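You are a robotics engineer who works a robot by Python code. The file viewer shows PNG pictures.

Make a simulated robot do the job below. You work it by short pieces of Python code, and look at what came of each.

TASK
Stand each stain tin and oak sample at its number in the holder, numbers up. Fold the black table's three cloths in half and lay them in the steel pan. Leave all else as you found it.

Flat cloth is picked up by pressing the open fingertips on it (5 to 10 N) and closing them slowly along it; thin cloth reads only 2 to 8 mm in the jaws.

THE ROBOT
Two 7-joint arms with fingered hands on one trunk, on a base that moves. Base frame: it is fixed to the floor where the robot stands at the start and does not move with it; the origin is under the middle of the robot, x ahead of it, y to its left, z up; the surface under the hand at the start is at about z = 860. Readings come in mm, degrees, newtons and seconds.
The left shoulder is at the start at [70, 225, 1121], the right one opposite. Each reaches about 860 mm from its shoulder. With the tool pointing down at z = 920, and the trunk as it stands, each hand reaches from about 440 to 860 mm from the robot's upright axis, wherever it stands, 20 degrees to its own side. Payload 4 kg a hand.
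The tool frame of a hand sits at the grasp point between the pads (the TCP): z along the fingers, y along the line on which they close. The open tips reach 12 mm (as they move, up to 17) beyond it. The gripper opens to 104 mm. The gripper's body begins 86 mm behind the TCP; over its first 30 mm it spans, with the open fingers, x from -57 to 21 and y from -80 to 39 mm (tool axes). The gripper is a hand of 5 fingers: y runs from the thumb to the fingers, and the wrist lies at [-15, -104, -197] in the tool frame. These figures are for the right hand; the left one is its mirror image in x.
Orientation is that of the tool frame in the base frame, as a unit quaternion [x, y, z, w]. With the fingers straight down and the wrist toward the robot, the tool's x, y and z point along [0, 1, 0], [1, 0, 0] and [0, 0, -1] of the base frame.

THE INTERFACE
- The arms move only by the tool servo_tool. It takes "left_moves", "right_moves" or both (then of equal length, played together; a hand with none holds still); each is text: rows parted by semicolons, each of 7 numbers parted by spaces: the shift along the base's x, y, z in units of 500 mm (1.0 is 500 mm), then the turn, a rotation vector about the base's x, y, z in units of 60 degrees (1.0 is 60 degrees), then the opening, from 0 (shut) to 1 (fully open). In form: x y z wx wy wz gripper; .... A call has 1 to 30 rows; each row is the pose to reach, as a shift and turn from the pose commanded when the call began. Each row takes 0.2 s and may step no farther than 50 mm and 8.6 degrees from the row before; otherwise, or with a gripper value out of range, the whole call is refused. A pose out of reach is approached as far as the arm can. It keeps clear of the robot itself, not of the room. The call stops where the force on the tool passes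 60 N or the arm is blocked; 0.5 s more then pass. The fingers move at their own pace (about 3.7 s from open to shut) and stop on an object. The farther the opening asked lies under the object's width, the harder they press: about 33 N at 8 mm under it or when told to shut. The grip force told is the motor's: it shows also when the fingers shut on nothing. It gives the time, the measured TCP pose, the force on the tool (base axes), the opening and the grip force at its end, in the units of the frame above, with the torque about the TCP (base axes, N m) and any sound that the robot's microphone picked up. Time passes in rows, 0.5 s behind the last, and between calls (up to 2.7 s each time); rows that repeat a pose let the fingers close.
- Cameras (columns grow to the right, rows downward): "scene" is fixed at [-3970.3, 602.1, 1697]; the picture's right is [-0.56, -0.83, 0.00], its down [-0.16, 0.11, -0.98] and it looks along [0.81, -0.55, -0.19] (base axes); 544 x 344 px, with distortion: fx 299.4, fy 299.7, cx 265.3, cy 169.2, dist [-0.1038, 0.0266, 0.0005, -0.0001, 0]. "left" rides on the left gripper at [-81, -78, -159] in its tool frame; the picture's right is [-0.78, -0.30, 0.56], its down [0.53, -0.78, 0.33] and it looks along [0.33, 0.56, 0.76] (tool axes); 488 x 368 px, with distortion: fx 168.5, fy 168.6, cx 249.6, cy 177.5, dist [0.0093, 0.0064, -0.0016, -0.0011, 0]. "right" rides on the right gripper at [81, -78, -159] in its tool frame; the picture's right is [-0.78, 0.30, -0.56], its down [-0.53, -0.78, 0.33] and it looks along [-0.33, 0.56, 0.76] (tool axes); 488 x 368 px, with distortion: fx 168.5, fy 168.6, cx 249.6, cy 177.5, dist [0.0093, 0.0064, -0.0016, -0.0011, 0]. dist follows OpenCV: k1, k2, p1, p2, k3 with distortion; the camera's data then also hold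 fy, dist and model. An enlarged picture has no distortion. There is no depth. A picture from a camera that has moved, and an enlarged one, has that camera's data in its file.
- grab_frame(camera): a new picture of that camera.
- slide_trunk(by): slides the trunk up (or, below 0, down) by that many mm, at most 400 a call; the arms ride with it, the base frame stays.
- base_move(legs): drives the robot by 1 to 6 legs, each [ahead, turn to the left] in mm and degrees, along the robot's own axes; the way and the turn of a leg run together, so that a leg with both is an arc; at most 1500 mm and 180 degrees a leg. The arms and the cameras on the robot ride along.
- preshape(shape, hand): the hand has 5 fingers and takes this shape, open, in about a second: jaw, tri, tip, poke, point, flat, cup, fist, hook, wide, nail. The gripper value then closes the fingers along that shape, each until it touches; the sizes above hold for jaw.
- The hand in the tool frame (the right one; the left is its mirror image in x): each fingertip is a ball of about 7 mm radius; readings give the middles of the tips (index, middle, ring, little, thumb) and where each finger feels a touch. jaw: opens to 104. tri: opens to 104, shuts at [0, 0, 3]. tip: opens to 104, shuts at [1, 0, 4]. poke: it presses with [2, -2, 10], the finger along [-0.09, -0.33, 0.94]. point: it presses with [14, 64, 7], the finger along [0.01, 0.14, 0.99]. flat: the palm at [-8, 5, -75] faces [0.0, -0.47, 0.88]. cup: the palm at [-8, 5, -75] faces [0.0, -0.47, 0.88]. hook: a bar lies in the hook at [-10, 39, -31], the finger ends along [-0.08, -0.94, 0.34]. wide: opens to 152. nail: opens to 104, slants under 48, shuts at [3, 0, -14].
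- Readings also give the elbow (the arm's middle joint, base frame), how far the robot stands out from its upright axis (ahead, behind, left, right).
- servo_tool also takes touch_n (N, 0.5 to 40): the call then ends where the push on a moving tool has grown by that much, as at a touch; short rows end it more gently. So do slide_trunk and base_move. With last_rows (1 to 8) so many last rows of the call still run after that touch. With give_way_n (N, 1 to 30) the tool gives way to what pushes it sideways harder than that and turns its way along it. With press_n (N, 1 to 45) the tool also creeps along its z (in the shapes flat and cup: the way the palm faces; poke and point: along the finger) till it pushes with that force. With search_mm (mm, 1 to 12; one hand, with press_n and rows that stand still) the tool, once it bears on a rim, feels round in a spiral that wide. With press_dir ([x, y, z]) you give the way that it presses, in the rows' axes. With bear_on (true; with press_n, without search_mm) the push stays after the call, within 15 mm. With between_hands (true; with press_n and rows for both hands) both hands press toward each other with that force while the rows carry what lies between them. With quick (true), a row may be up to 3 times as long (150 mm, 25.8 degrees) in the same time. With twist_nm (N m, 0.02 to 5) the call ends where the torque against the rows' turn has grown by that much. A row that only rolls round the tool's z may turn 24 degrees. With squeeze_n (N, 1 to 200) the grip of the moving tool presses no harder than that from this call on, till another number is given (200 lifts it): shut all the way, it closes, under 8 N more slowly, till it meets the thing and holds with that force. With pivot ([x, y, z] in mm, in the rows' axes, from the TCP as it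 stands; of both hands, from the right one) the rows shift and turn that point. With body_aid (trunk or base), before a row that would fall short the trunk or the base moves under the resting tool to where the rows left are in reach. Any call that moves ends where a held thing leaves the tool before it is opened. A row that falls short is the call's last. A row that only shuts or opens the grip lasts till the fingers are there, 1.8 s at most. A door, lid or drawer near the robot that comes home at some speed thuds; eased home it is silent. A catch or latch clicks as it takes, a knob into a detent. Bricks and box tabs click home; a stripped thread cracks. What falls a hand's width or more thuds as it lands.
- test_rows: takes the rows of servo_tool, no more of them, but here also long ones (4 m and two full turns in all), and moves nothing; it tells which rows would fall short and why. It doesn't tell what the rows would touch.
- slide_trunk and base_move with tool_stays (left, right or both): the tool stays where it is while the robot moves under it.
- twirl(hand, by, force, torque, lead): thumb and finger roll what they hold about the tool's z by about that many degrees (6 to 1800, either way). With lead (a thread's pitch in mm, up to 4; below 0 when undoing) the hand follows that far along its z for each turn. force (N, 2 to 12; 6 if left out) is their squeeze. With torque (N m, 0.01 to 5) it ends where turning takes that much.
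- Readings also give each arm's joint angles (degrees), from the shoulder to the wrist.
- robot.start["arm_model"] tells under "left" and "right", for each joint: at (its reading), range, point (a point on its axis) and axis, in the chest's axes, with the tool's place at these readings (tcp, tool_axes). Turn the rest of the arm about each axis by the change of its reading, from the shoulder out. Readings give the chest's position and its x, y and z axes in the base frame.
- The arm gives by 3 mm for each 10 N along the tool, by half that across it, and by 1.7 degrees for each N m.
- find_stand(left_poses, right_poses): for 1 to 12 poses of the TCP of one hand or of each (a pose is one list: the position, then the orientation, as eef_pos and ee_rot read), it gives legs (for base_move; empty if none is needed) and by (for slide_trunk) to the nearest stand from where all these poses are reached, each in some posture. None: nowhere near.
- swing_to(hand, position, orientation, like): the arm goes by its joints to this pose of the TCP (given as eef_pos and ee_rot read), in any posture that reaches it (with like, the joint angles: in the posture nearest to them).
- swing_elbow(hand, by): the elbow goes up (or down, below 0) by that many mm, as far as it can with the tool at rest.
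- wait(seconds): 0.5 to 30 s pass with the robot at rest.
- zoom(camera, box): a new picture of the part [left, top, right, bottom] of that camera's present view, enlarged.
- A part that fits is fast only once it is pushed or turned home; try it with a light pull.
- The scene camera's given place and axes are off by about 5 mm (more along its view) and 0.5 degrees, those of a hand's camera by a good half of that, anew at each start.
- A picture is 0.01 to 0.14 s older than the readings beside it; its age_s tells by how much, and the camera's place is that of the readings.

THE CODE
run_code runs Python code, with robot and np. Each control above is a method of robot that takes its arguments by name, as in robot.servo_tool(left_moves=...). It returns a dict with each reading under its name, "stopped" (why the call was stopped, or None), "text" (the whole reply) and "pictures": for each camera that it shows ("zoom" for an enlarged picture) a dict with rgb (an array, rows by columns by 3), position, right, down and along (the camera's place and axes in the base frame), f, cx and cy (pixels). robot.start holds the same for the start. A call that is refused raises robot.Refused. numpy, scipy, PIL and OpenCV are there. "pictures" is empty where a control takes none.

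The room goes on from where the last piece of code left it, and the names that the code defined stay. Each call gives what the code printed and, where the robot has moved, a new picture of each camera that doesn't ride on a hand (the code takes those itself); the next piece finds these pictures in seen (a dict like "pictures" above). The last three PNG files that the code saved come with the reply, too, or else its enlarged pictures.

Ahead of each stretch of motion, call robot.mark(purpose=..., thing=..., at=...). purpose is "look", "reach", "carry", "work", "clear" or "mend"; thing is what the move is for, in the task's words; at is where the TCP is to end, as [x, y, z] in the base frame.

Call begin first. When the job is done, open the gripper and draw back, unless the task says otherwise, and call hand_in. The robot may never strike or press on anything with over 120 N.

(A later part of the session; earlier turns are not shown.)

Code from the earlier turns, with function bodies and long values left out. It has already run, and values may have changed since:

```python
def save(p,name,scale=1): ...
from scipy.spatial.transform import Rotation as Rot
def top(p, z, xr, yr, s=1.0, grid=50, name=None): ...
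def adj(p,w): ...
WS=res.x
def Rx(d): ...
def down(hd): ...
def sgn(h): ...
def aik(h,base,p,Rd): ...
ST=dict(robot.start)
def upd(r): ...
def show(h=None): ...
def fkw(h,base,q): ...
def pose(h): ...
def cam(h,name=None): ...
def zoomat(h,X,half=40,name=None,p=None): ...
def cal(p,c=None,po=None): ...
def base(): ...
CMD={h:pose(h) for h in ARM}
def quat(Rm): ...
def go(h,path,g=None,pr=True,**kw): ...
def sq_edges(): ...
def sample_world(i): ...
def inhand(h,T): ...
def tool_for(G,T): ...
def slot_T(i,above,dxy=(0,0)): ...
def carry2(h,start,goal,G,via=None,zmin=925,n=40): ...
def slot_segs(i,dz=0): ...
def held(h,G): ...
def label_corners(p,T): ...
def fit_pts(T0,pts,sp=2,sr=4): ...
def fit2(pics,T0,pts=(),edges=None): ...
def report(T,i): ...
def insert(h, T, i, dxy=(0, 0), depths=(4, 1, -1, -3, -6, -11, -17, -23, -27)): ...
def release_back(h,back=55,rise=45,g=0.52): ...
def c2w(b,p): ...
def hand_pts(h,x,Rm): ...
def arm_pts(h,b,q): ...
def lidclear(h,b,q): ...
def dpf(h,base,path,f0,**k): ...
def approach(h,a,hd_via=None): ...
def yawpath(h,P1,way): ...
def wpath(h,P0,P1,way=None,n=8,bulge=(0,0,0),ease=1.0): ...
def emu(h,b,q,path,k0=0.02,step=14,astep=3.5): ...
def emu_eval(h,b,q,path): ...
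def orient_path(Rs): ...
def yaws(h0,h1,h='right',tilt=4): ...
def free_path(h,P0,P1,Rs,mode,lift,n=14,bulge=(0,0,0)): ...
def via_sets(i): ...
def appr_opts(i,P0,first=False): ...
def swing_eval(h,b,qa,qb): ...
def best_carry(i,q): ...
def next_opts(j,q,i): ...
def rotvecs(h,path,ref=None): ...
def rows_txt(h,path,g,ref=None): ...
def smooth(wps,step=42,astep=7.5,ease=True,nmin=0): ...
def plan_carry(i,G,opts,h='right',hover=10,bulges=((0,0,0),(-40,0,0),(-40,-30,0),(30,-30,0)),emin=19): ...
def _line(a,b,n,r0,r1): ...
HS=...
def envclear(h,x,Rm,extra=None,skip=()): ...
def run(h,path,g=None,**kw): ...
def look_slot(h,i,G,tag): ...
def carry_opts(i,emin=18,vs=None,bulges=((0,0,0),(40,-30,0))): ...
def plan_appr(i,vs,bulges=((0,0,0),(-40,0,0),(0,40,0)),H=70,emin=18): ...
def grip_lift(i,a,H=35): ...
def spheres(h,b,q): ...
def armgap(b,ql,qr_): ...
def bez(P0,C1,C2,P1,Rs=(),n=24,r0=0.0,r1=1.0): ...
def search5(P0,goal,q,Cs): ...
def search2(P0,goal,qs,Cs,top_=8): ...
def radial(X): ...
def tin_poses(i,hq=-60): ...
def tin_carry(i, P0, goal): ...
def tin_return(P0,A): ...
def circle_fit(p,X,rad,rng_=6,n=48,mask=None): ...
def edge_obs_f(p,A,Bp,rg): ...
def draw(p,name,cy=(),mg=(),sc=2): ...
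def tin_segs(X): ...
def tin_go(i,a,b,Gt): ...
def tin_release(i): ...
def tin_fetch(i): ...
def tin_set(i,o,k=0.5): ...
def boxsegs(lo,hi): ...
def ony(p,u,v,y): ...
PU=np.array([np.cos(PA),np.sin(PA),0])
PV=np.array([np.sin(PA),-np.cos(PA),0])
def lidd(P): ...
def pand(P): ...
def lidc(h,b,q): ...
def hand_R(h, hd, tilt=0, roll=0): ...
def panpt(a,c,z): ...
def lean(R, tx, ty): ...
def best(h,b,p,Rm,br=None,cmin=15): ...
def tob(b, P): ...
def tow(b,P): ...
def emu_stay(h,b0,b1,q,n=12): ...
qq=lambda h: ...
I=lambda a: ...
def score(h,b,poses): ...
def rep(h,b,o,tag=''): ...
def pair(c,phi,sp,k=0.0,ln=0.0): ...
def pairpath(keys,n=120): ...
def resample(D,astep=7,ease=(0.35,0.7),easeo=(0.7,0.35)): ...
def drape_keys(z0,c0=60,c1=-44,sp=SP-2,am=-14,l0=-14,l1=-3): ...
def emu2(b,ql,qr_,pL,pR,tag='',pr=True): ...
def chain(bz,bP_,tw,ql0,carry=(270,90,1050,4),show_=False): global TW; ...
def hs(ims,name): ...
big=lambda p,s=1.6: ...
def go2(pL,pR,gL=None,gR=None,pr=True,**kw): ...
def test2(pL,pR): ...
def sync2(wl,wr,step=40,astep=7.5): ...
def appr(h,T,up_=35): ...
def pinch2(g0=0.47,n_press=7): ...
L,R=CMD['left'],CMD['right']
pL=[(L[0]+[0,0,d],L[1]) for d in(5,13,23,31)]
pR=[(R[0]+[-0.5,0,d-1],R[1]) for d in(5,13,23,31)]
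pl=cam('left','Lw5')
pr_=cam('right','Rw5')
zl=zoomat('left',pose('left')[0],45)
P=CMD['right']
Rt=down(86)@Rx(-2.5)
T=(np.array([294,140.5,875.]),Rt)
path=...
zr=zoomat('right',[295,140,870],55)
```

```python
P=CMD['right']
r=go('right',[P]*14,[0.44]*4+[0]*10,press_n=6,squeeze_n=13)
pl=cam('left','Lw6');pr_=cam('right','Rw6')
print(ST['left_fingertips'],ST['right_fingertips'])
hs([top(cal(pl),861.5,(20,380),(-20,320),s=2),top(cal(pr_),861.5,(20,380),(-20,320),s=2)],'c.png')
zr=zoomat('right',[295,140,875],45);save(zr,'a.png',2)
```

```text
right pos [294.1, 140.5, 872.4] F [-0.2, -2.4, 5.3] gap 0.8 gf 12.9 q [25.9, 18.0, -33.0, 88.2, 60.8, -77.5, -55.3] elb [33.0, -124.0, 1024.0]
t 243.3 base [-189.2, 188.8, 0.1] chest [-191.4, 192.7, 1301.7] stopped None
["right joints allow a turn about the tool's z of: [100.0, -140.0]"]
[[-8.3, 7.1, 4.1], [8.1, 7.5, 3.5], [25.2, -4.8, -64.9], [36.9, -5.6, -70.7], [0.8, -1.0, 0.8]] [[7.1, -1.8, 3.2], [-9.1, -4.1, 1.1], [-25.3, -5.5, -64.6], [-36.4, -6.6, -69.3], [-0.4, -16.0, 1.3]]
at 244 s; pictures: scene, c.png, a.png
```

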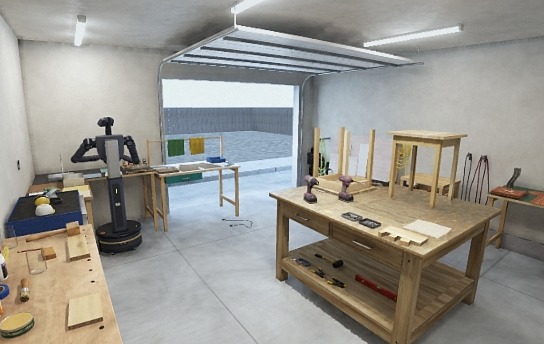

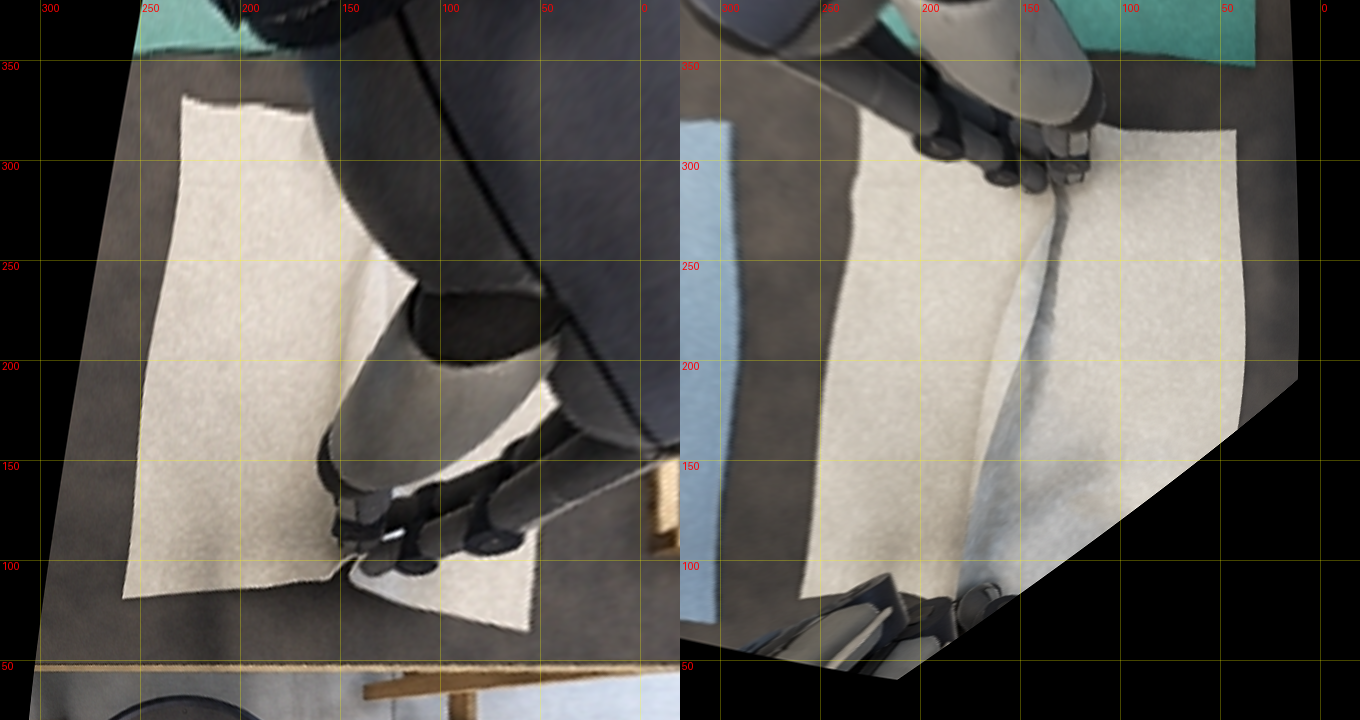

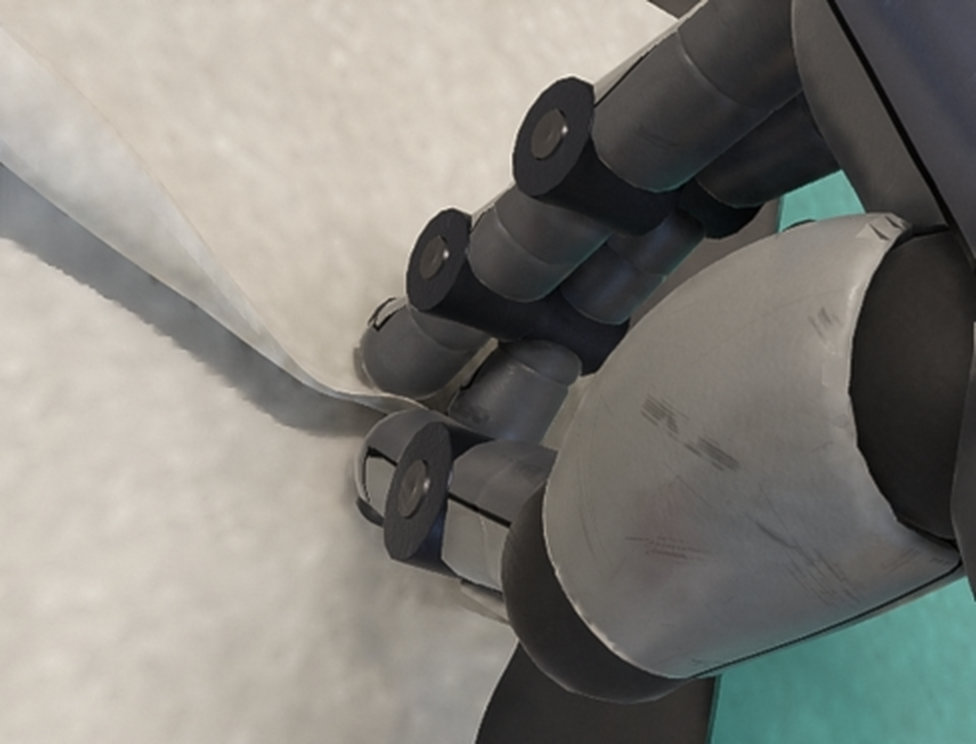

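```python
DZ=10
_pair0=pair
def pair(c,phi,sp,k=0.0,ln=0.0):
    L,R=_pair0(c,phi,sp,k,ln);return (L[0]+[0,0,DZ/2],L[1]),(R[0]-[0,0,DZ/2],R[1])
def blend(h,path,P_nom,n=4):
    # fade out the difference between the present pose and the nominal start over the first n rows
    dp_=CMD[h][0]-P_nom[0];rv=Rot.from_matrix(CMD[h][1]@P_nom[1].T).as_rotvec();out=[]
    for i,(p,Rm) in enumerate(path):
        w=max(0,1-(i+1)/n);out.append((p+dp_*w,Rot.from_rotvec(rv*w).as_matrix()@Rm))
    return out
def sweep(bs,ql,qr_):
    out=[]
    for a,c in zip(bs[:-1],bs[1:]):
        for f in np.linspace(0,1,10):
            b=tuple(np.array(a,float)+(np.array(c,float)-a)*f)
            out.append([lidc('left',b,ql),lidc('right',b,qr_),envclear('right',*fkw('right',b,qr_)[:2])])
    return np.round(np.min(out,0))
b=base();bP=(-50,191,72,b[3]);SP=197
c0=(CMD['left'][0]+CMD['right'][0])/2;print(c0)
def plan_white(carry):
    lift=[[*c0,-4.2,SP,0,0,22],[c0[0]+2,c0[1]-3,965,-3.5,SP-1,0.1,0,32],[*carry,SP-2,0.5,0,38]]
    pL,pR,_=resample(pairpath(lift));N=pair(c0,-4.2,SP)
    pL=blend('left',pL,N[0]);pR=blend('right',pR,N[1])
    ql,qr2=emu2(b,qq('left'),qq('right'),pL,pR,'lift')
    print('  sweep',sweep([b,(bP[0],bP[1],0,b[3]),bP],ql,qr2))
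    c=tow(bP,tob(b,(np.array(carry[:3],float),np.eye(3))))[0];print('  after',I(c))
    keys=[[*c,carry[3]+bP[2],SP-2,0.5,0,35],[305,665,1048,92,SP-2,0.95,-12,35]]+drape_keys(890,sp=SP-2)
    a,c,_=resample(pairpath(keys,80));emu2(bP,ql,qr2,a,c,'drape');return pL,pR
for carry in[(270,90,1050,4),(290,60,1050,4),(260,50,1050,4)]: print(carry);plan_white(carry)
```

```text
[195.5 147.8 885.5]
(270, 90, 1050, 4)
lift left err 0.4 mg 15 cl 96 lid 84 q [65, 18, -77, 119, 59, -67, 8] elb [170, 498, 1169]
lift right err 0.3 mg 25 cl 96 lid 395 q [45, 23, -30, 92, 69, -89, -52] elb [108, -153, 1097]
   gap 57 min j4 [119, 90] min j2 [18, 18]
  sweep [-12.  46. 100.]
  after [190, 598, 1050]
drape left err 0.2 mg 22 cl 22 lid 24 q [50, 12, -82, 89, 29, -45, 15] elb [-210, 583, 1095]
drape right err 0.9 mg 26 cl 94 lid 53 q [54, 6, -36, 36, 73, -69, -106] elb [291, 445, 1123]
   gap 28 min j4 [80, 36] min j2 [-1, 6]
(290, 60, 1050, 4)
lift left err 0.4 mg 15 cl 96 lid 84 q [66, 12, -77, 111, 60, -66, 6] elb [178, 469, 1173]
lift right err 0.3 mg 25 cl 96 lid 395 q [47, 25, -30, 87, 72, -89, -57] elb [112, -164, 1108]
   gap 57 min j4 [111, 87] min j2 [12, 18]
  sweep [-0. 80. 79.]
  after [225, 608, 1050]
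drape left err 0.3 mg 22 cl 24 lid 26 q [50, 12, -82, 89, 29, -45, 15] elb [-210, 584, 1096]
drape right err 1.0 mg 26 cl 98 lid 81 q [54, 6, -36, 36, 73, -69, -106] elb [291, 445, 1123]
   gap 28 min j4 [80, 36] min j2 [-1, 6]
(260, 50, 1050, 4)
lift left err 0.4 mg 15 cl 96 lid 84 q [65, 10, -78, 115, 56, -68, 12] elb [177, 456, 1166]
lift right err 0.3 mg 25 cl 96 lid 395 q [43, 29, -28, 95, 74, -89, -54] elb [92, -183, 1099]
   gap 57 min j4 [115, 90] min j2 [10, 18]
  sweep [ 8. 85. 73.]
  after [225, 576, 1050]
drape left err 0.3 mg 22 cl 29 lid 31 q [50, 12, -82, 89, 29, -45, 15] elb [-210, 584, 1096]
drape right err 0.5 mg 26 cl 94 lid 81 q [54, 6, -36, 36, 73, -69, -106] elb [291, 445, 1123]
   gap 28 min j4 [80, 36] min j2 [-1, 6]
at 244 s; pictures: none, as the robot has not moved
```

```python
carry=(275,58,1050,4)
pL,pR=plan_white(carry);print(len(pL),test2(pL,pR))
robot.mark(purpose='work',thing='white cloth',at=I(pR[-1][0]))
r=go2(pL,pR,0,0,squeeze_n=13)
pl=cam('left','Lw7');pr_=cam('right','Rw7');hs([big(pl),big(pr_)],'a.png')
print(ST['left_fingertips'],ST['right_fingertips'])
z=robot.zoom(camera='scene',box=[80,125,150,185])['pictures']['zoom'];save(z,'b.png',2)
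```

```text
lift left err 0.4 mg 15 cl 96 lid 84 q [65, 12, -77, 113, 58, -67, 9] elb [178, 466, 1169]
lift right err 0.3 mg 25 cl 96 lid 395 q [45, 27, -29, 91, 73, -89, -55] elb [103, -172, 1103]
   gap 57 min j4 [113, 90] min j2 [12, 18]
  sweep [ 2. 79. 77.]
  after [222, 593, 1050]
drape left err 0.2 mg 22 cl 26 lid 28 q [50, 12, -82, 89, 29, -45, 15] elb [-210, 584, 1096]
drape right err 0.5 mg 26 cl 94 lid 81 q [54, 6, -36, 36, 73, -69, -106] elb [291, 445, 1123]
   gap 28 min j4 [80, 36] min j2 [-1, 6]
10 every row is in reach
left pos [177.5, 51.5, 1055.3] F [-0.3, 1.1, 0.3] gap 0.3 gf 13.1 q [64.8, 11.7, -76.7, 113.6, 57.9, -67.5, 8.4] elb [177.0, 465.9, 1167.0]
right pos [371.8, 65.2, 1042.0] F [-1.4, -2.3, -2.2] gap 0.3 gf 13.7 q [43.3, 24.6, -25.7, 91.3, 70.1, -91.2, -56.2] elb [101.0, -162.0, 1093.0]
t 246.2 base [-189.2, 188.8, 0.1] chest [-190.5, 193.0, 1301.7] stopped None
["left joints allow a turn about the tool's z of: [140.0, -80.0]", "right joints allow a turn about the tool's z of: [70.0, -140.0]"]
[[-9.5, 6.3, 4.0], [9.7, 6.9, 3.2], [25.2, -4.8, -64.9], [36.9, -5.6, -70.7], [0.9, -1.0, 1.2]] [[7.1, -1.8, 3.2], [-8.8, -3.3, 3.1], [-25.3, -5.5, -64.6], [-36.4, -6.6, -69.3], [-0.4, -16.0, 1.3]]
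at 247 s; pictures: scene, a.png, b.png
```

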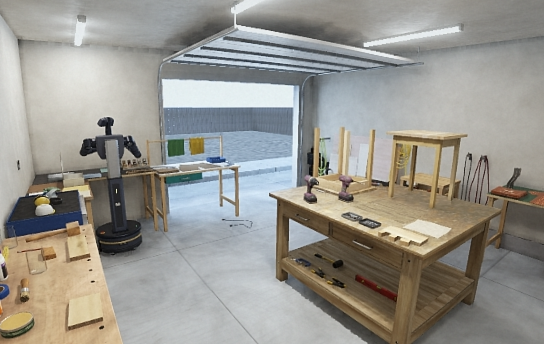

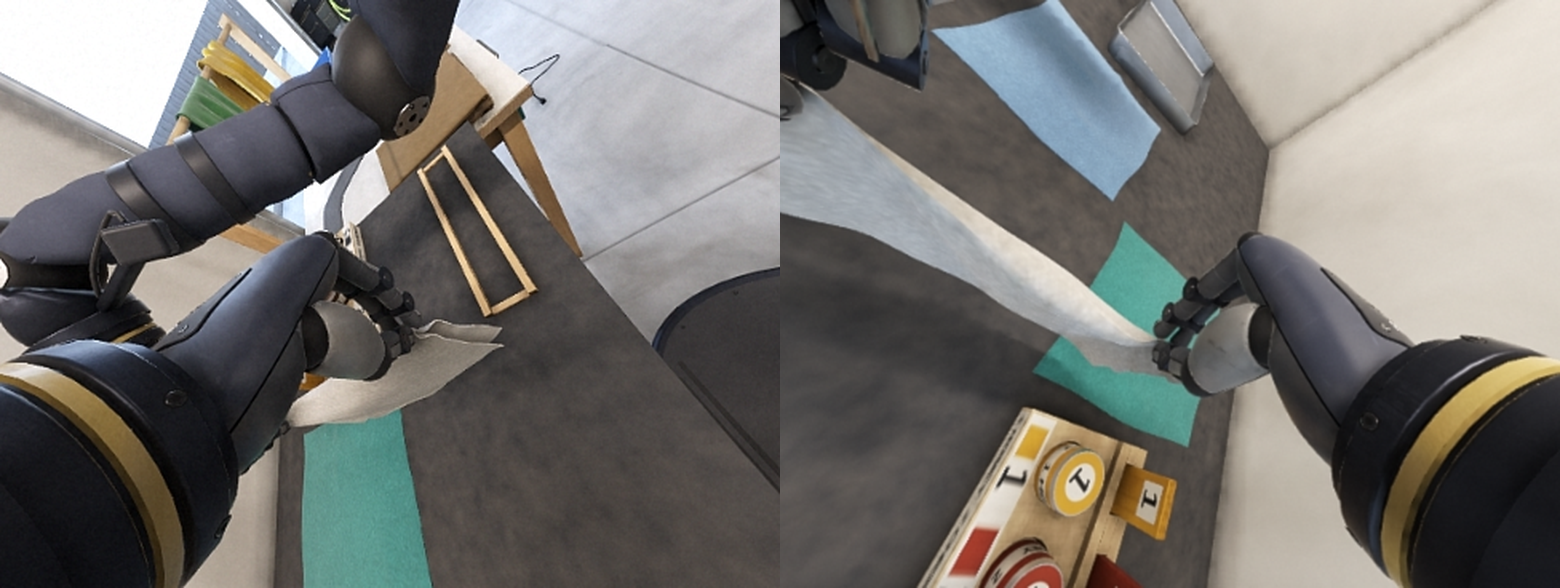

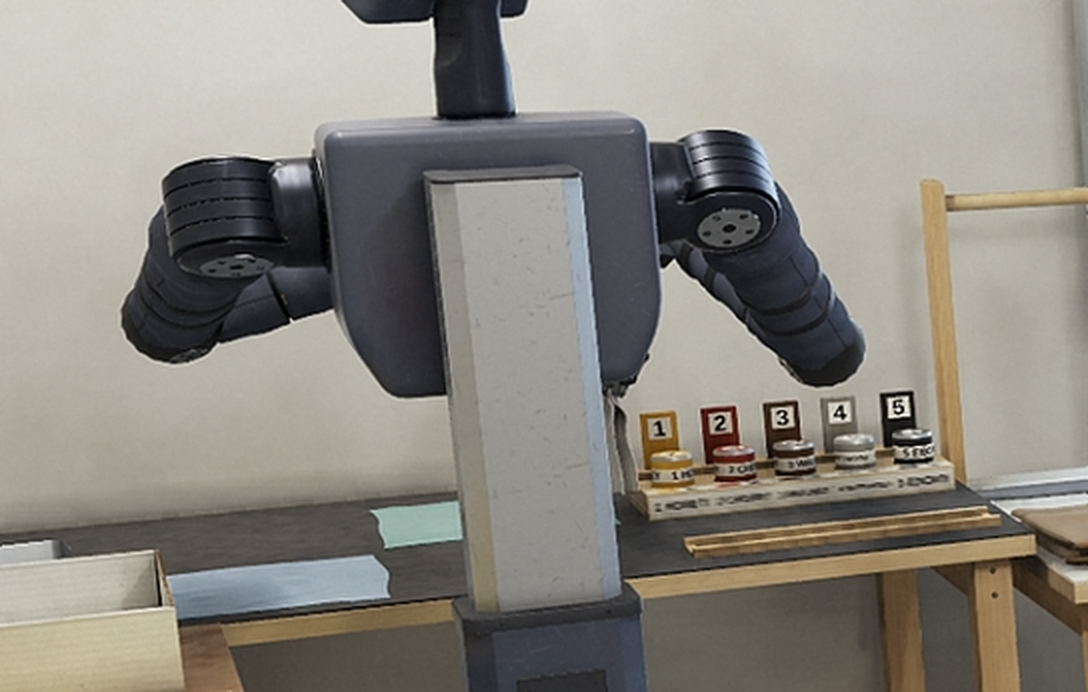

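```python
b=base();P=pose('left');Q,E,m=aik('left',b,*P);k=(Q[:,5]<0)&(E[:,2]<1170)&(E[:,2]>1040)&(Q[:,0]<70)
cc=(CMD['left'][0]+CMD['right'][0])/2
for q,e in zip(Q[k],E[k]):
    print(I(q),I(e),'sweep',sweep([b,(bP[0],bP[1],0,b[3]),bP],q,qq('right')))
    c=tow(bP,tob(b,(cc,np.eye(3))))[0]
    keys=[[*c,carry[3]+bP[2],SP-2,0.5,0,35],[305,665,1048,92,SP-2,0.95,-12,35]]+drape_keys(890,sp=SP-2)
    a,c,_=resample(pairpath(keys,80));rep('left',bP,emu('left',bP,q,a),'    drape')
```

```text
[37, -2, -52, 114, 42, -93, -13] [89, 391, 1047] sweep [50. 78. 75.]
    drape left err 0.3 mg 15 cl 40 lid 40 q [35, 7, -63, 89, 26, -53, -5] elb [-203, 521, 1037]
[40, 0, -54, 114, 44, -90, -10] [100, 402, 1056] sweep [59. 78. 75.]
    drape left err 0.3 mg 16 cl 42 lid 42 q [36, 7, -63, 89, 26, -53, -4] elb [-204, 524, 1039]
[42, 2, -56, 114, 46, -88, -8] [111, 412, 1065] sweep [68. 78. 75.]
    drape left err 0.3 mg 16 cl 44 lid 44 q [36, 8, -64, 89, 26, -53, -4] elb [-205, 527, 1041]
[45, 4, -59, 114, 48, -85, -5] [121, 421, 1076] sweep [75. 78. 75.]
    drape left err 0.3 mg 17 cl 48 lid 48 q [37, 8, -65, 89, 27, -52, -2] elb [-206, 532, 1045]
[48, 5, -61, 114, 50, -83, -3] [131, 430, 1088] sweep [62. 78. 75.]
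    drape left err 0.3 mg 18 cl 52 lid 52 q [39, 9, -67, 89, 27, -51, -1] elb [-207, 538, 1049]
[51, 7, -64, 114, 51, -80, -1] [141, 439, 1100] sweep [49. 78. 75.]
    drape left err 0.3 mg 19 cl 58 lid 58 q [40, 9, -69, 89, 27, -51, 1] elb [-209, 544, 1055]
[54, 8, -67, 114, 53, -77, 1] [150, 446, 1114] sweep [37. 78. 75.]
    drape left err 0.3 mg 20 cl 60 lid 62 q [42, 10, -71, 89, 28, -50, 4] elb [-210, 552, 1061]
[57, 9, -69, 114, 54, -75, 3] [159, 453, 1128] sweep [26. 78. 75.]
    drape left err 0.3 mg 20 cl 50 lid 52 q [44, 11, -74, 89, 28, -49, 6] elb [-210, 560, 1069]
[60, 10, -72, 114, 56, -72, 5] [167, 458, 1143] sweep [17. 78. 75.]
    drape left err 0.3 mg 21 cl 40 lid 42 q [46, 11, -77, 89, 29, -48, 9] elb [-211, 569, 1079]
[63, 11, -75, 114, 57, -69, 7] [174, 463, 1159] sweep [ 8. 78. 75.]
    drape left err 0.3 mg 22 cl 31 lid 33 q [49, 12, -80, 89, 29, -46, 12] elb [-211, 578, 1089]
at 247 s; pictures: none, as the robot has not moved
```

```python
robot.mark(purpose='carry',thing='white cloth',at=[247,685,1045])
r=upd(robot.swing_elbow(hand='left',by=-82));show('left')
b=base();sw=sweep([b,(bP[0],bP[1],0,b[3]),bP],qq('left'),qq('right'));print(sw)
if sw.min()>45:
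    r=upd(robot.base_move(legs=[[137,0],[0,72]]));show();print(r['text'][-300:])
    b1=base()
    for h in('left','right'): CMD[h]=tow(b1,tob(b,CMD[h]));print(I(CMD[h][0]),ST[h+'_fingertips'])
    pl=cam('left','Lw8');pr_=cam('right','Rw8');hs([big(pl),big(pr_)],'a.png')
    z=robot.zoom(camera='scene',box=[40,130,110,190])['pictures']['zoom'];save(z,'b.png',2)
```

```text
left pos [177.2, 51.3, 1055.1] F [-0.3, 1.6, 0.5] gap 0.3 gf 13.1 q [48.7, 5.9, -62.0, 113.6, 50.2, -81.7, -2.5] elb [134.0, 434.0, 1091.9]
t 247.8 base [-189.2, 188.8, 0.1] chest [-190.6, 192.5, 1302.7] stopped None
[57. 78. 75.]
left pos [296.0, 51.5, 1054.9] F [0.2, 1.7, -0.3] gap 0.3 gf 12.7 q [48.9, 5.9, -62.2, 113.6, 50.1, -81.7, -2.4] elb [253.0, 434.0, 1093.0]
right pos [490.7, 65.0, 1041.9] F [-0.7, -1.1, -1.9] gap 0.3 gf 13.3 q [43.3, 24.6, -25.8, 91.2, 70.1, -91.1, -56.3] elb [219.0, -162.0, 1094.0]
t 253.6 base [-70.9, 192.9, 0.2] chest [-71.8, 192.7, 1302.5] stopped stopped in leg 1: the robot was blocked (the scanner: something stands in the base's way); the commanded pose is now the measured one
10.0, 270.0, 320.0, 430.0]
chest position: [-71.8, 192.7, 1302.5]
chest axes: [[1.0, -0.0002, -0.0002], [0.0002, 1.0, 0.0001], [0.0002, -0.0001, 1.0]]
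stops so far: 1
stopped in leg 1: the robot was blocked (the scanner: something stands in the base's way); the commanded pose is now the measured one
[297, 51, 1055] [[-9.5, 6.3, 4.0], [9.7, 6.9, 3.2], [25.2, -4.8, -64.9], [36.9, -5.6, -70.7], [0.9, -1.0, 1.2]]
[491, 65, 1045] [[7.1, -1.8, 3.2], [-8.8, -3.3, 3.1], [-25.3, -5.5, -64.6], [-36.4, -6.6, -69.3], [-0.4, -16.0, 1.3]]
at 254 s; pictures: scene, a.png, b.png
```

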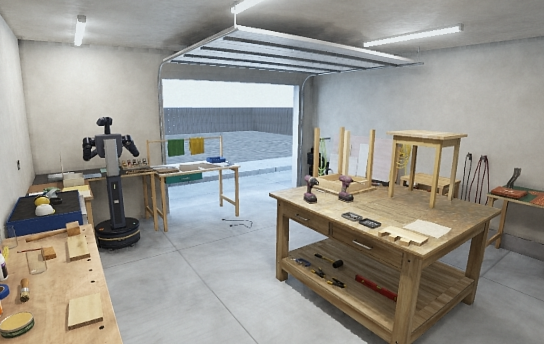

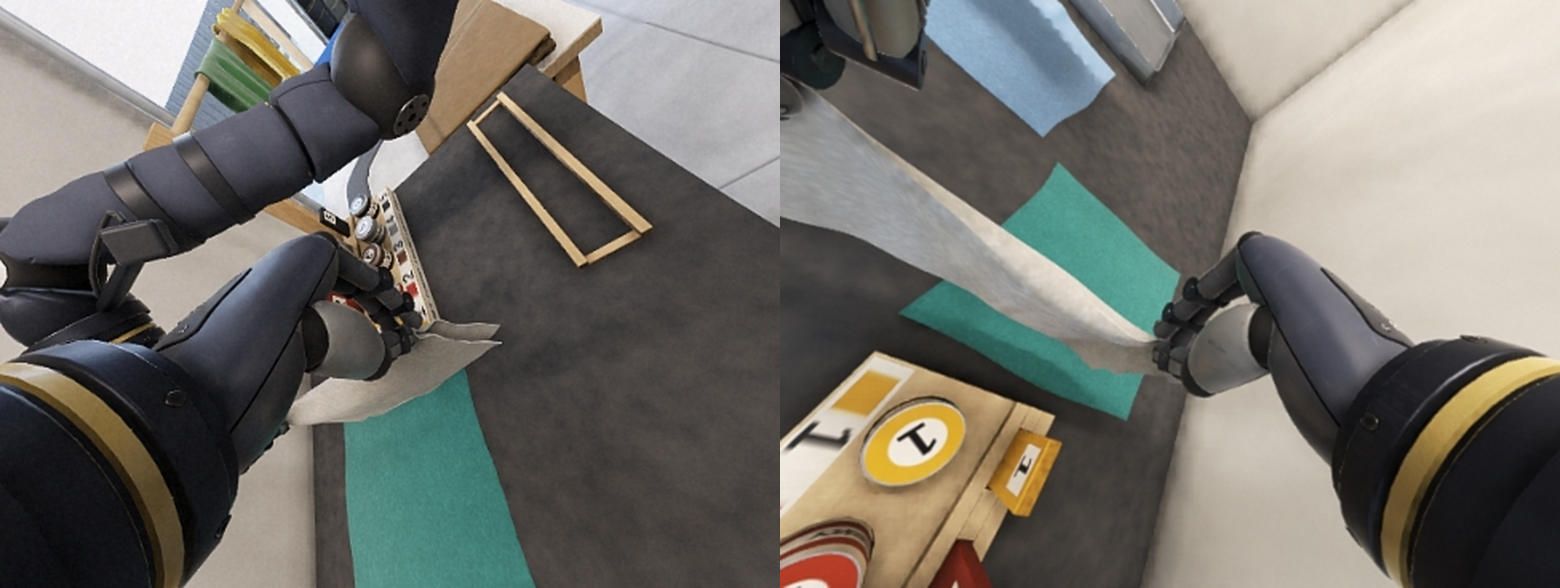

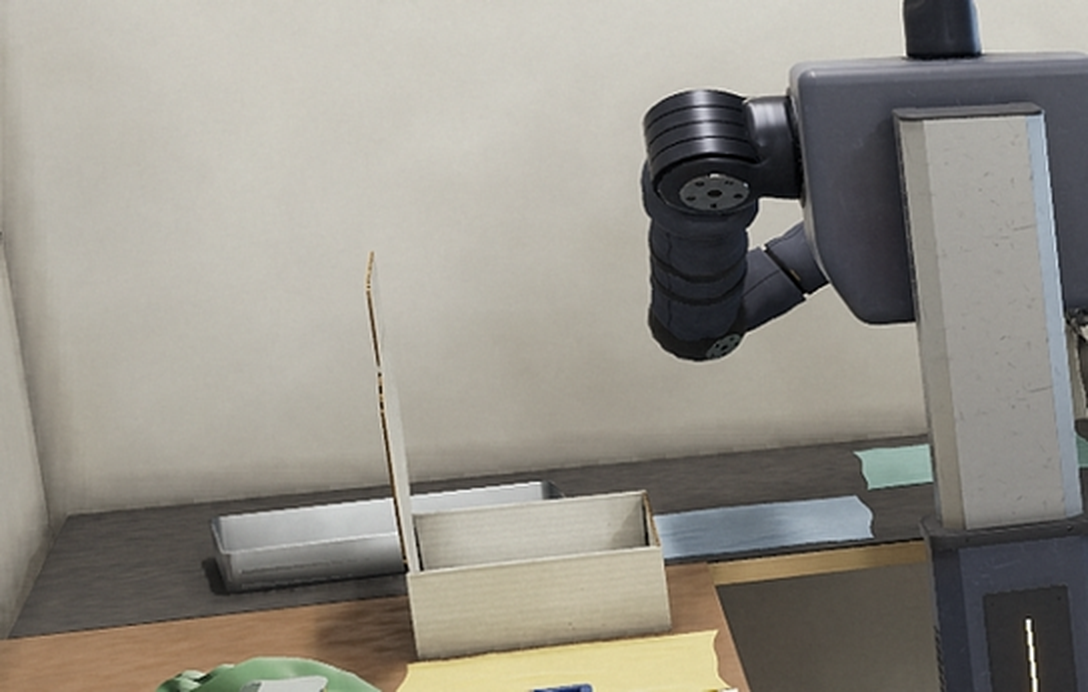

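```python
b=base();cc=(CMD['left'][0]+CMD['right'][0])/2
for bh in(69,70.5,72):
    bP=(b[0],b[1],bh,b[3]);print(bh,sweep([b,bP],qq('left'),qq('right')))
    c=tow(bP,tob(b,(cc,np.eye(3))))[0]
    keys=[[*c,carry[3]+bh,SP-2,0.5,0,35],[305,665,1048,92,SP-2,0.95,-12,35]]+drape_keys(890,sp=SP-2)
    a,c_,_=resample(pairpath(keys,80));print(I(c));emu2(bP,qq('left'),qq('right'),a,c_,'drape')
```

```text
69 [55. 85. 76.]
[220, 579, 1050]
drape left err 0.3 mg 18 cl 56 lid 56 q [39, 9, -67, 88, 25, -51, 2] elb [-209, 550, 1053]
drape right err 1.0 mg 20 cl 90 lid 81 q [60, 0, -34, 22, 73, -69, -115] elb [259, 456, 1152]
   gap 26 min j4 [78, 22] min j2 [-5, 0]
70.5 [55. 71. 76.]
[210, 587, 1050]
drape left err 0.3 mg 17 cl 61 lid 61 q [41, 7, -69, 87, 26, -50, 3] elb [-209, 550, 1058]
drape right err 0.9 mg 24 cl 93 lid 75 q [57, 3, -34, 28, 73, -69, -111] elb [268, 451, 1138]
   gap 25 min j4 [77, 28] min j2 [-6, 3]
72 [55. 56. 76.]
[200, 594, 1050]
drape left err 0.3 mg 15 cl 59 lid 66 q [42, 6, -71, 85, 27, -49, 3] elb [-210, 550, 1063]
drape right err 0.8 mg 24 cl 97 lid 62 q [55, 6, -34, 33, 73, -70, -109] elb [275, 448, 1128]
   gap 24 min j4 [75, 33] min j2 [-8, 6]
at 254 s; pictures: none, as the robot has not moved
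```

```python
b=base()
robot.mark(purpose='carry',thing='white cloth',at=[225,688,1045])
r=upd(robot.base_move(legs=[[0,72]]));show();print(r['stopped'])
b1=base()
for h in('left','right'): CMD[h]=tow(b1,tob(b,CMD[h]));print(I(CMD[h][0]),ST[h+'_fingertips'])
pl=cam('left','Lw9');pr_=cam('right','Rw9');hs([big(pl),big(pr_)],'a.png')
z=robot.zoom(camera='scene',box=[40,130,110,190])['pictures']['zoom'];save(z,'b.png',2)
rim=[panpt(155,95,904),panpt(155,-95,904),panpt(-155,-95,904),panpt(-155,95,904)]
rims=[(rim[i],rim[(i+1)%4]) for i in range(4)]
draw(cal(pr_),'c.png',rims,[])
```

```text
left pos [177.1, 498.2, 1054.9] F [-1.8, 0.5, -0.9] gap 0.3 gf 13.1 q [48.9, 5.9, -62.2, 113.6, 50.1, -81.7, -2.4] elb [-200.0, 577.0, 1093.0]
right pos [224.8, 687.4, 1041.8] F [0.9, -0.8, -1.0] gap 0.0 gf 13.5 q [43.3, 24.6, -25.8, 91.3, 70.0, -91.1, -56.2] elb [356.0, 359.0, 1094.0]
t 257.3 base [-70.6, 193.7, 71.7] chest [-71.5, 192.9, 1302.5] stopped None
None
[178, 499, 1055] [[-9.4, 7.1, 4.2], [9.7, 6.9, 3.2], [25.2, -4.8, -64.9], [36.9, -5.6, -70.7], [0.5, -1.5, 1.4]]
[225, 688, 1045] [[7.1, -1.8, 3.2], [-8.8, -3.3, 3.1], [-25.3, -5.5, -64.6], [-36.4, -6.6, -69.3], [-0.5, -15.4, 2.6]]
at 258 s; pictures: scene, a.png, b.png, c.png
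```

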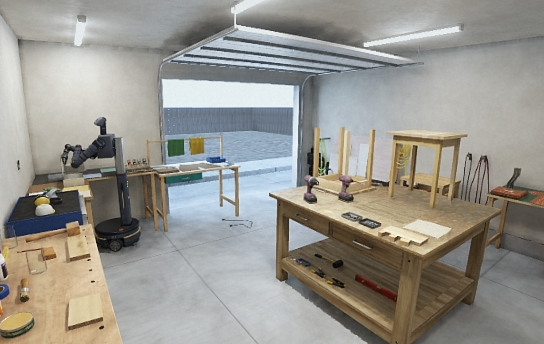

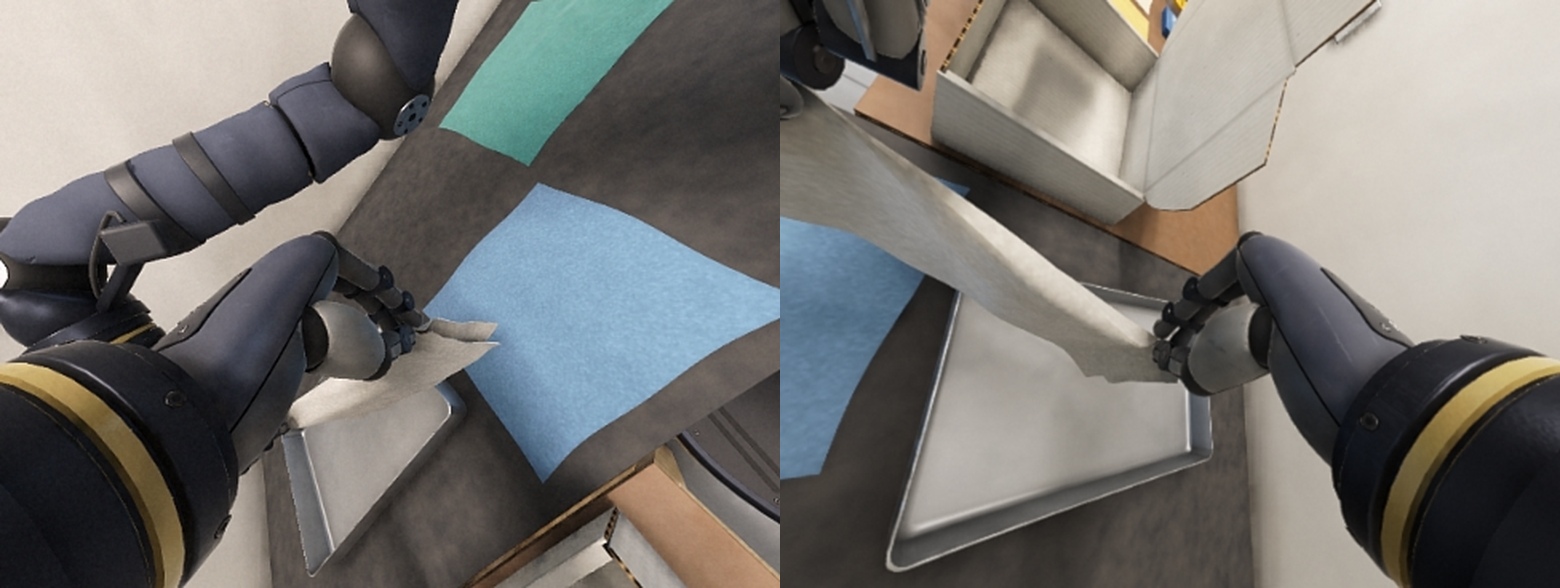

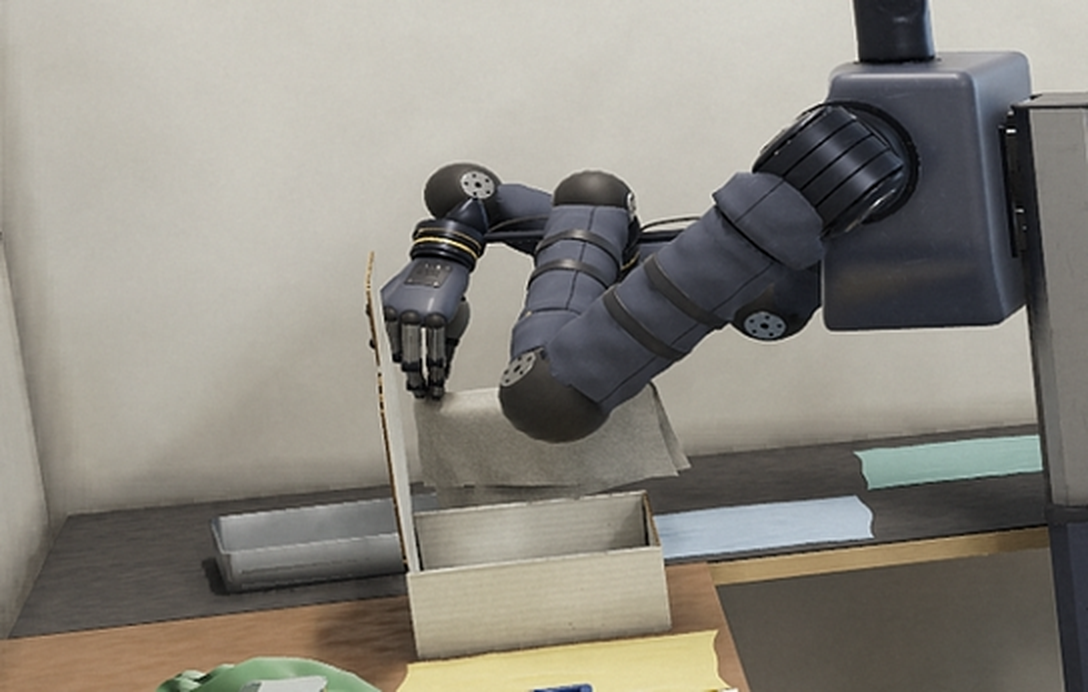

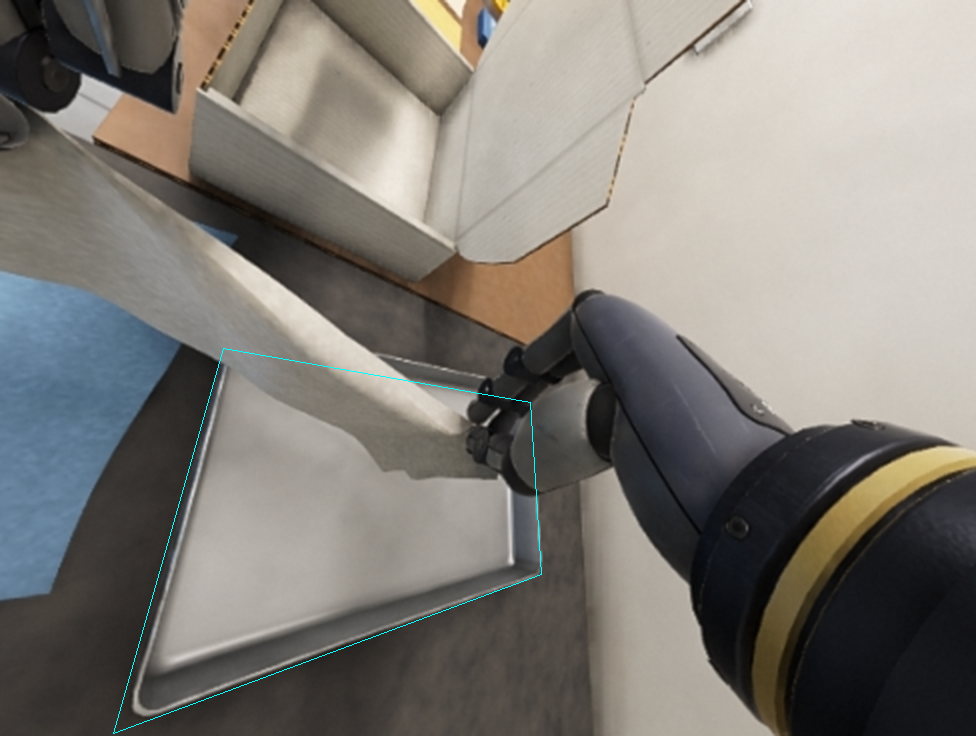

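```python
z=robot.zoom(camera='scene',box=[62,148,90,168])['pictures']['zoom'];za=adj(z,WS)
L,R=pose('left')[0],pose('right')[0];u=(R-L)*[1,1,0];u/=np.linalg.norm(u)
segs=[(L-u*40+[0,0,zz-L[2]],L+u*250+[0,0,zz-L[2]]) for zz in(920,940,960,1050)]+[(L+u*s+[0,0,920-L[2]],L+u*s+[0,0,1050-L[2]]) for s in(-40,0,195,235)]
draw(za,'a.png',segs,[])
hs([top(cal(pl),904,(120,420),(540,920),s=2),top(cal(pr_),904,(120,420),(540,920),s=2)],'b.png')
hs([top(cal(pl),862,(120,420),(540,920),s=2),top(cal(pr_),862,(120,420),(540,920),s=2)],'c.png')
```

```text
at 258 s; pictures: a.png, b.png, c.png
```

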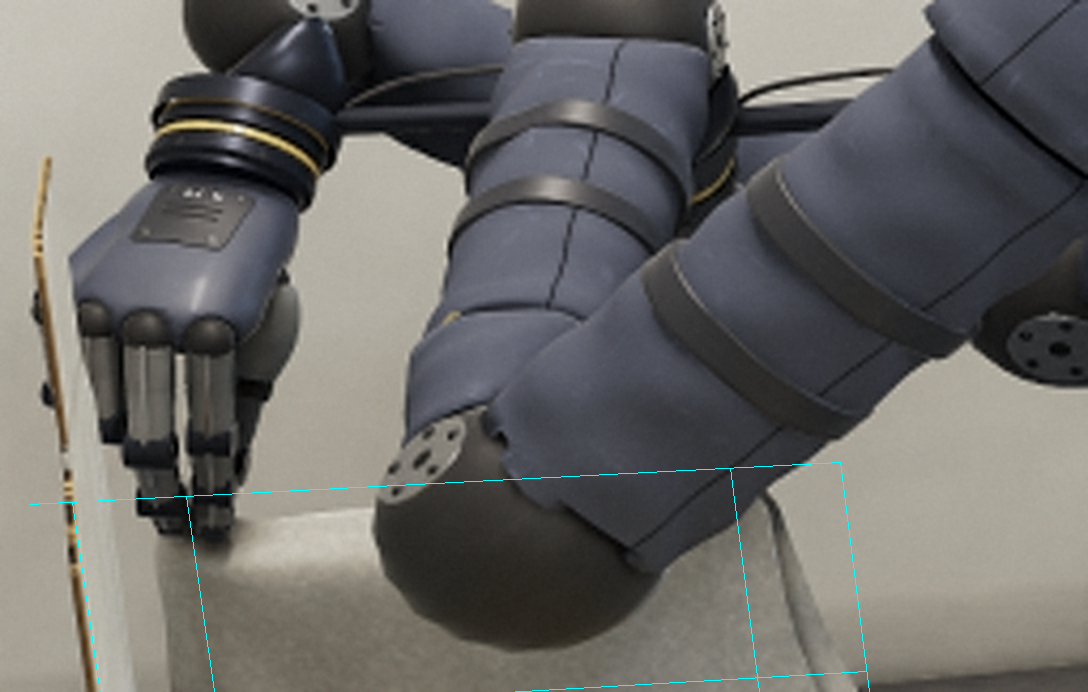

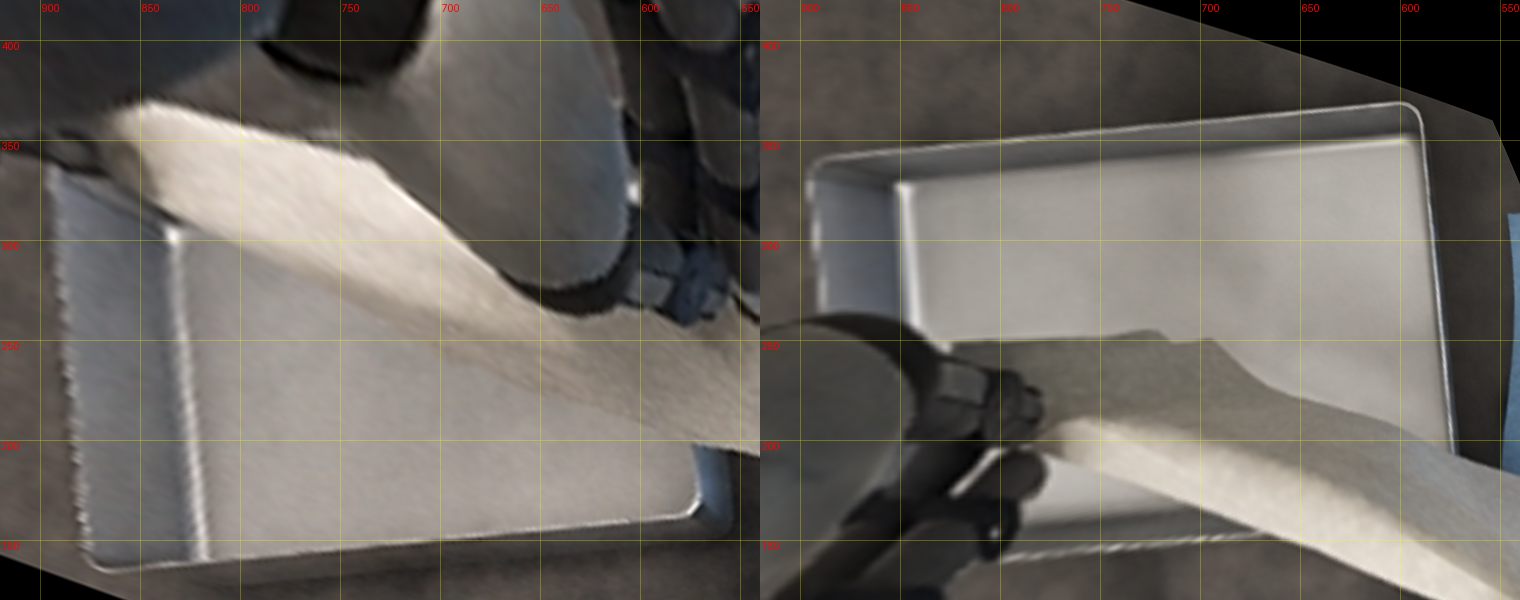

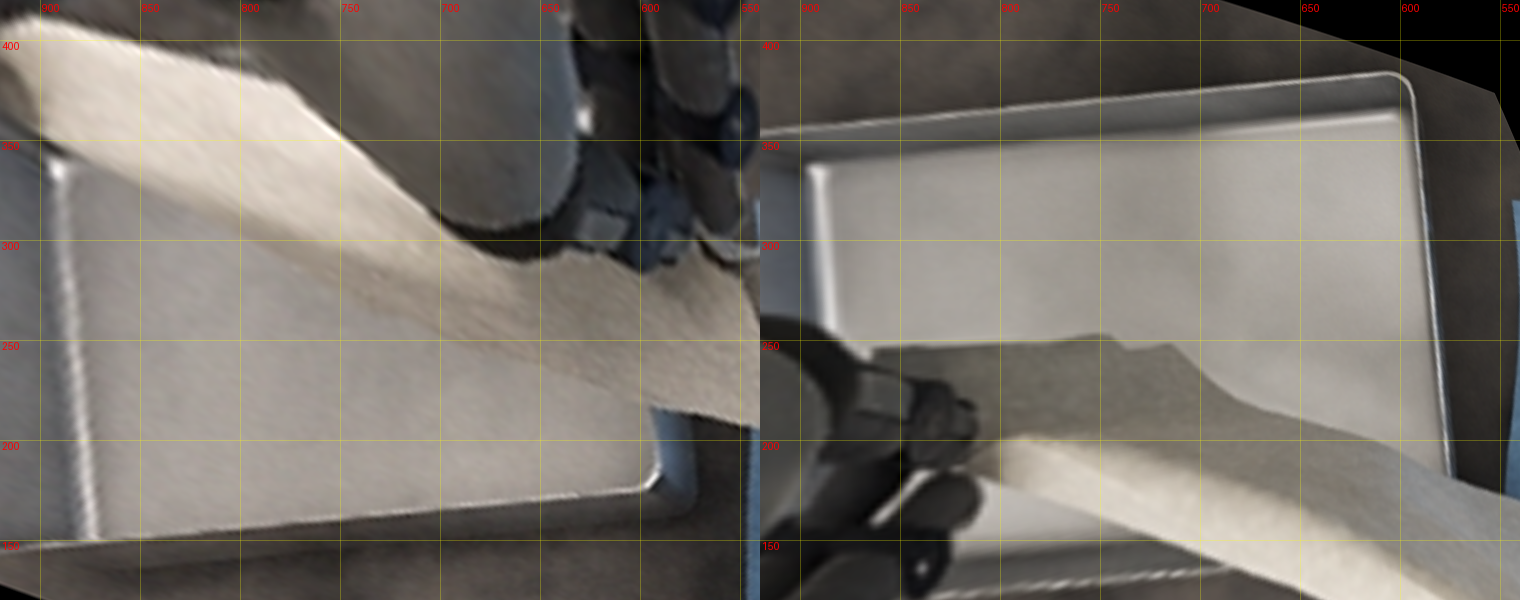

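```python
PC=np.array([252,733,0.])
def pand(P):
    a=(P-PC)@PU;c=(P-PC)@PV;z=P[...,2]
    da=np.abs(a)-151;dc=np.abs(c)-101.5
    dh=np.where((da<0)&(dc<0),-np.maximum(da,dc),np.hypot(np.maximum(da,0),np.maximum(dc,0)))-2
    return np.hypot(np.maximum(dh,0),np.maximum(z-904,0))
def panc(h,P):
    H=P[0]+(HS[:,:3]*[sgn(h),1,1])@P[1].T;return (pand(H)-HS[:,3]).min()
z=robot.zoom(camera='scene',box=[62,157,90,177])['pictures']['zoom'];za=adj(z,WS)
draw(za,'a.png',segs,[])
z=robot.zoom(camera='right',box=[0,40,270,260])['pictures']['zoom'];save(z,'b.png',2)
z=robot.zoom(camera='left',box=[165,170,335,290])['pictures']['zoom'];save(z,'c.png',2)
```

```text
at 258 s; pictures: a.png, b.png, c.png
```

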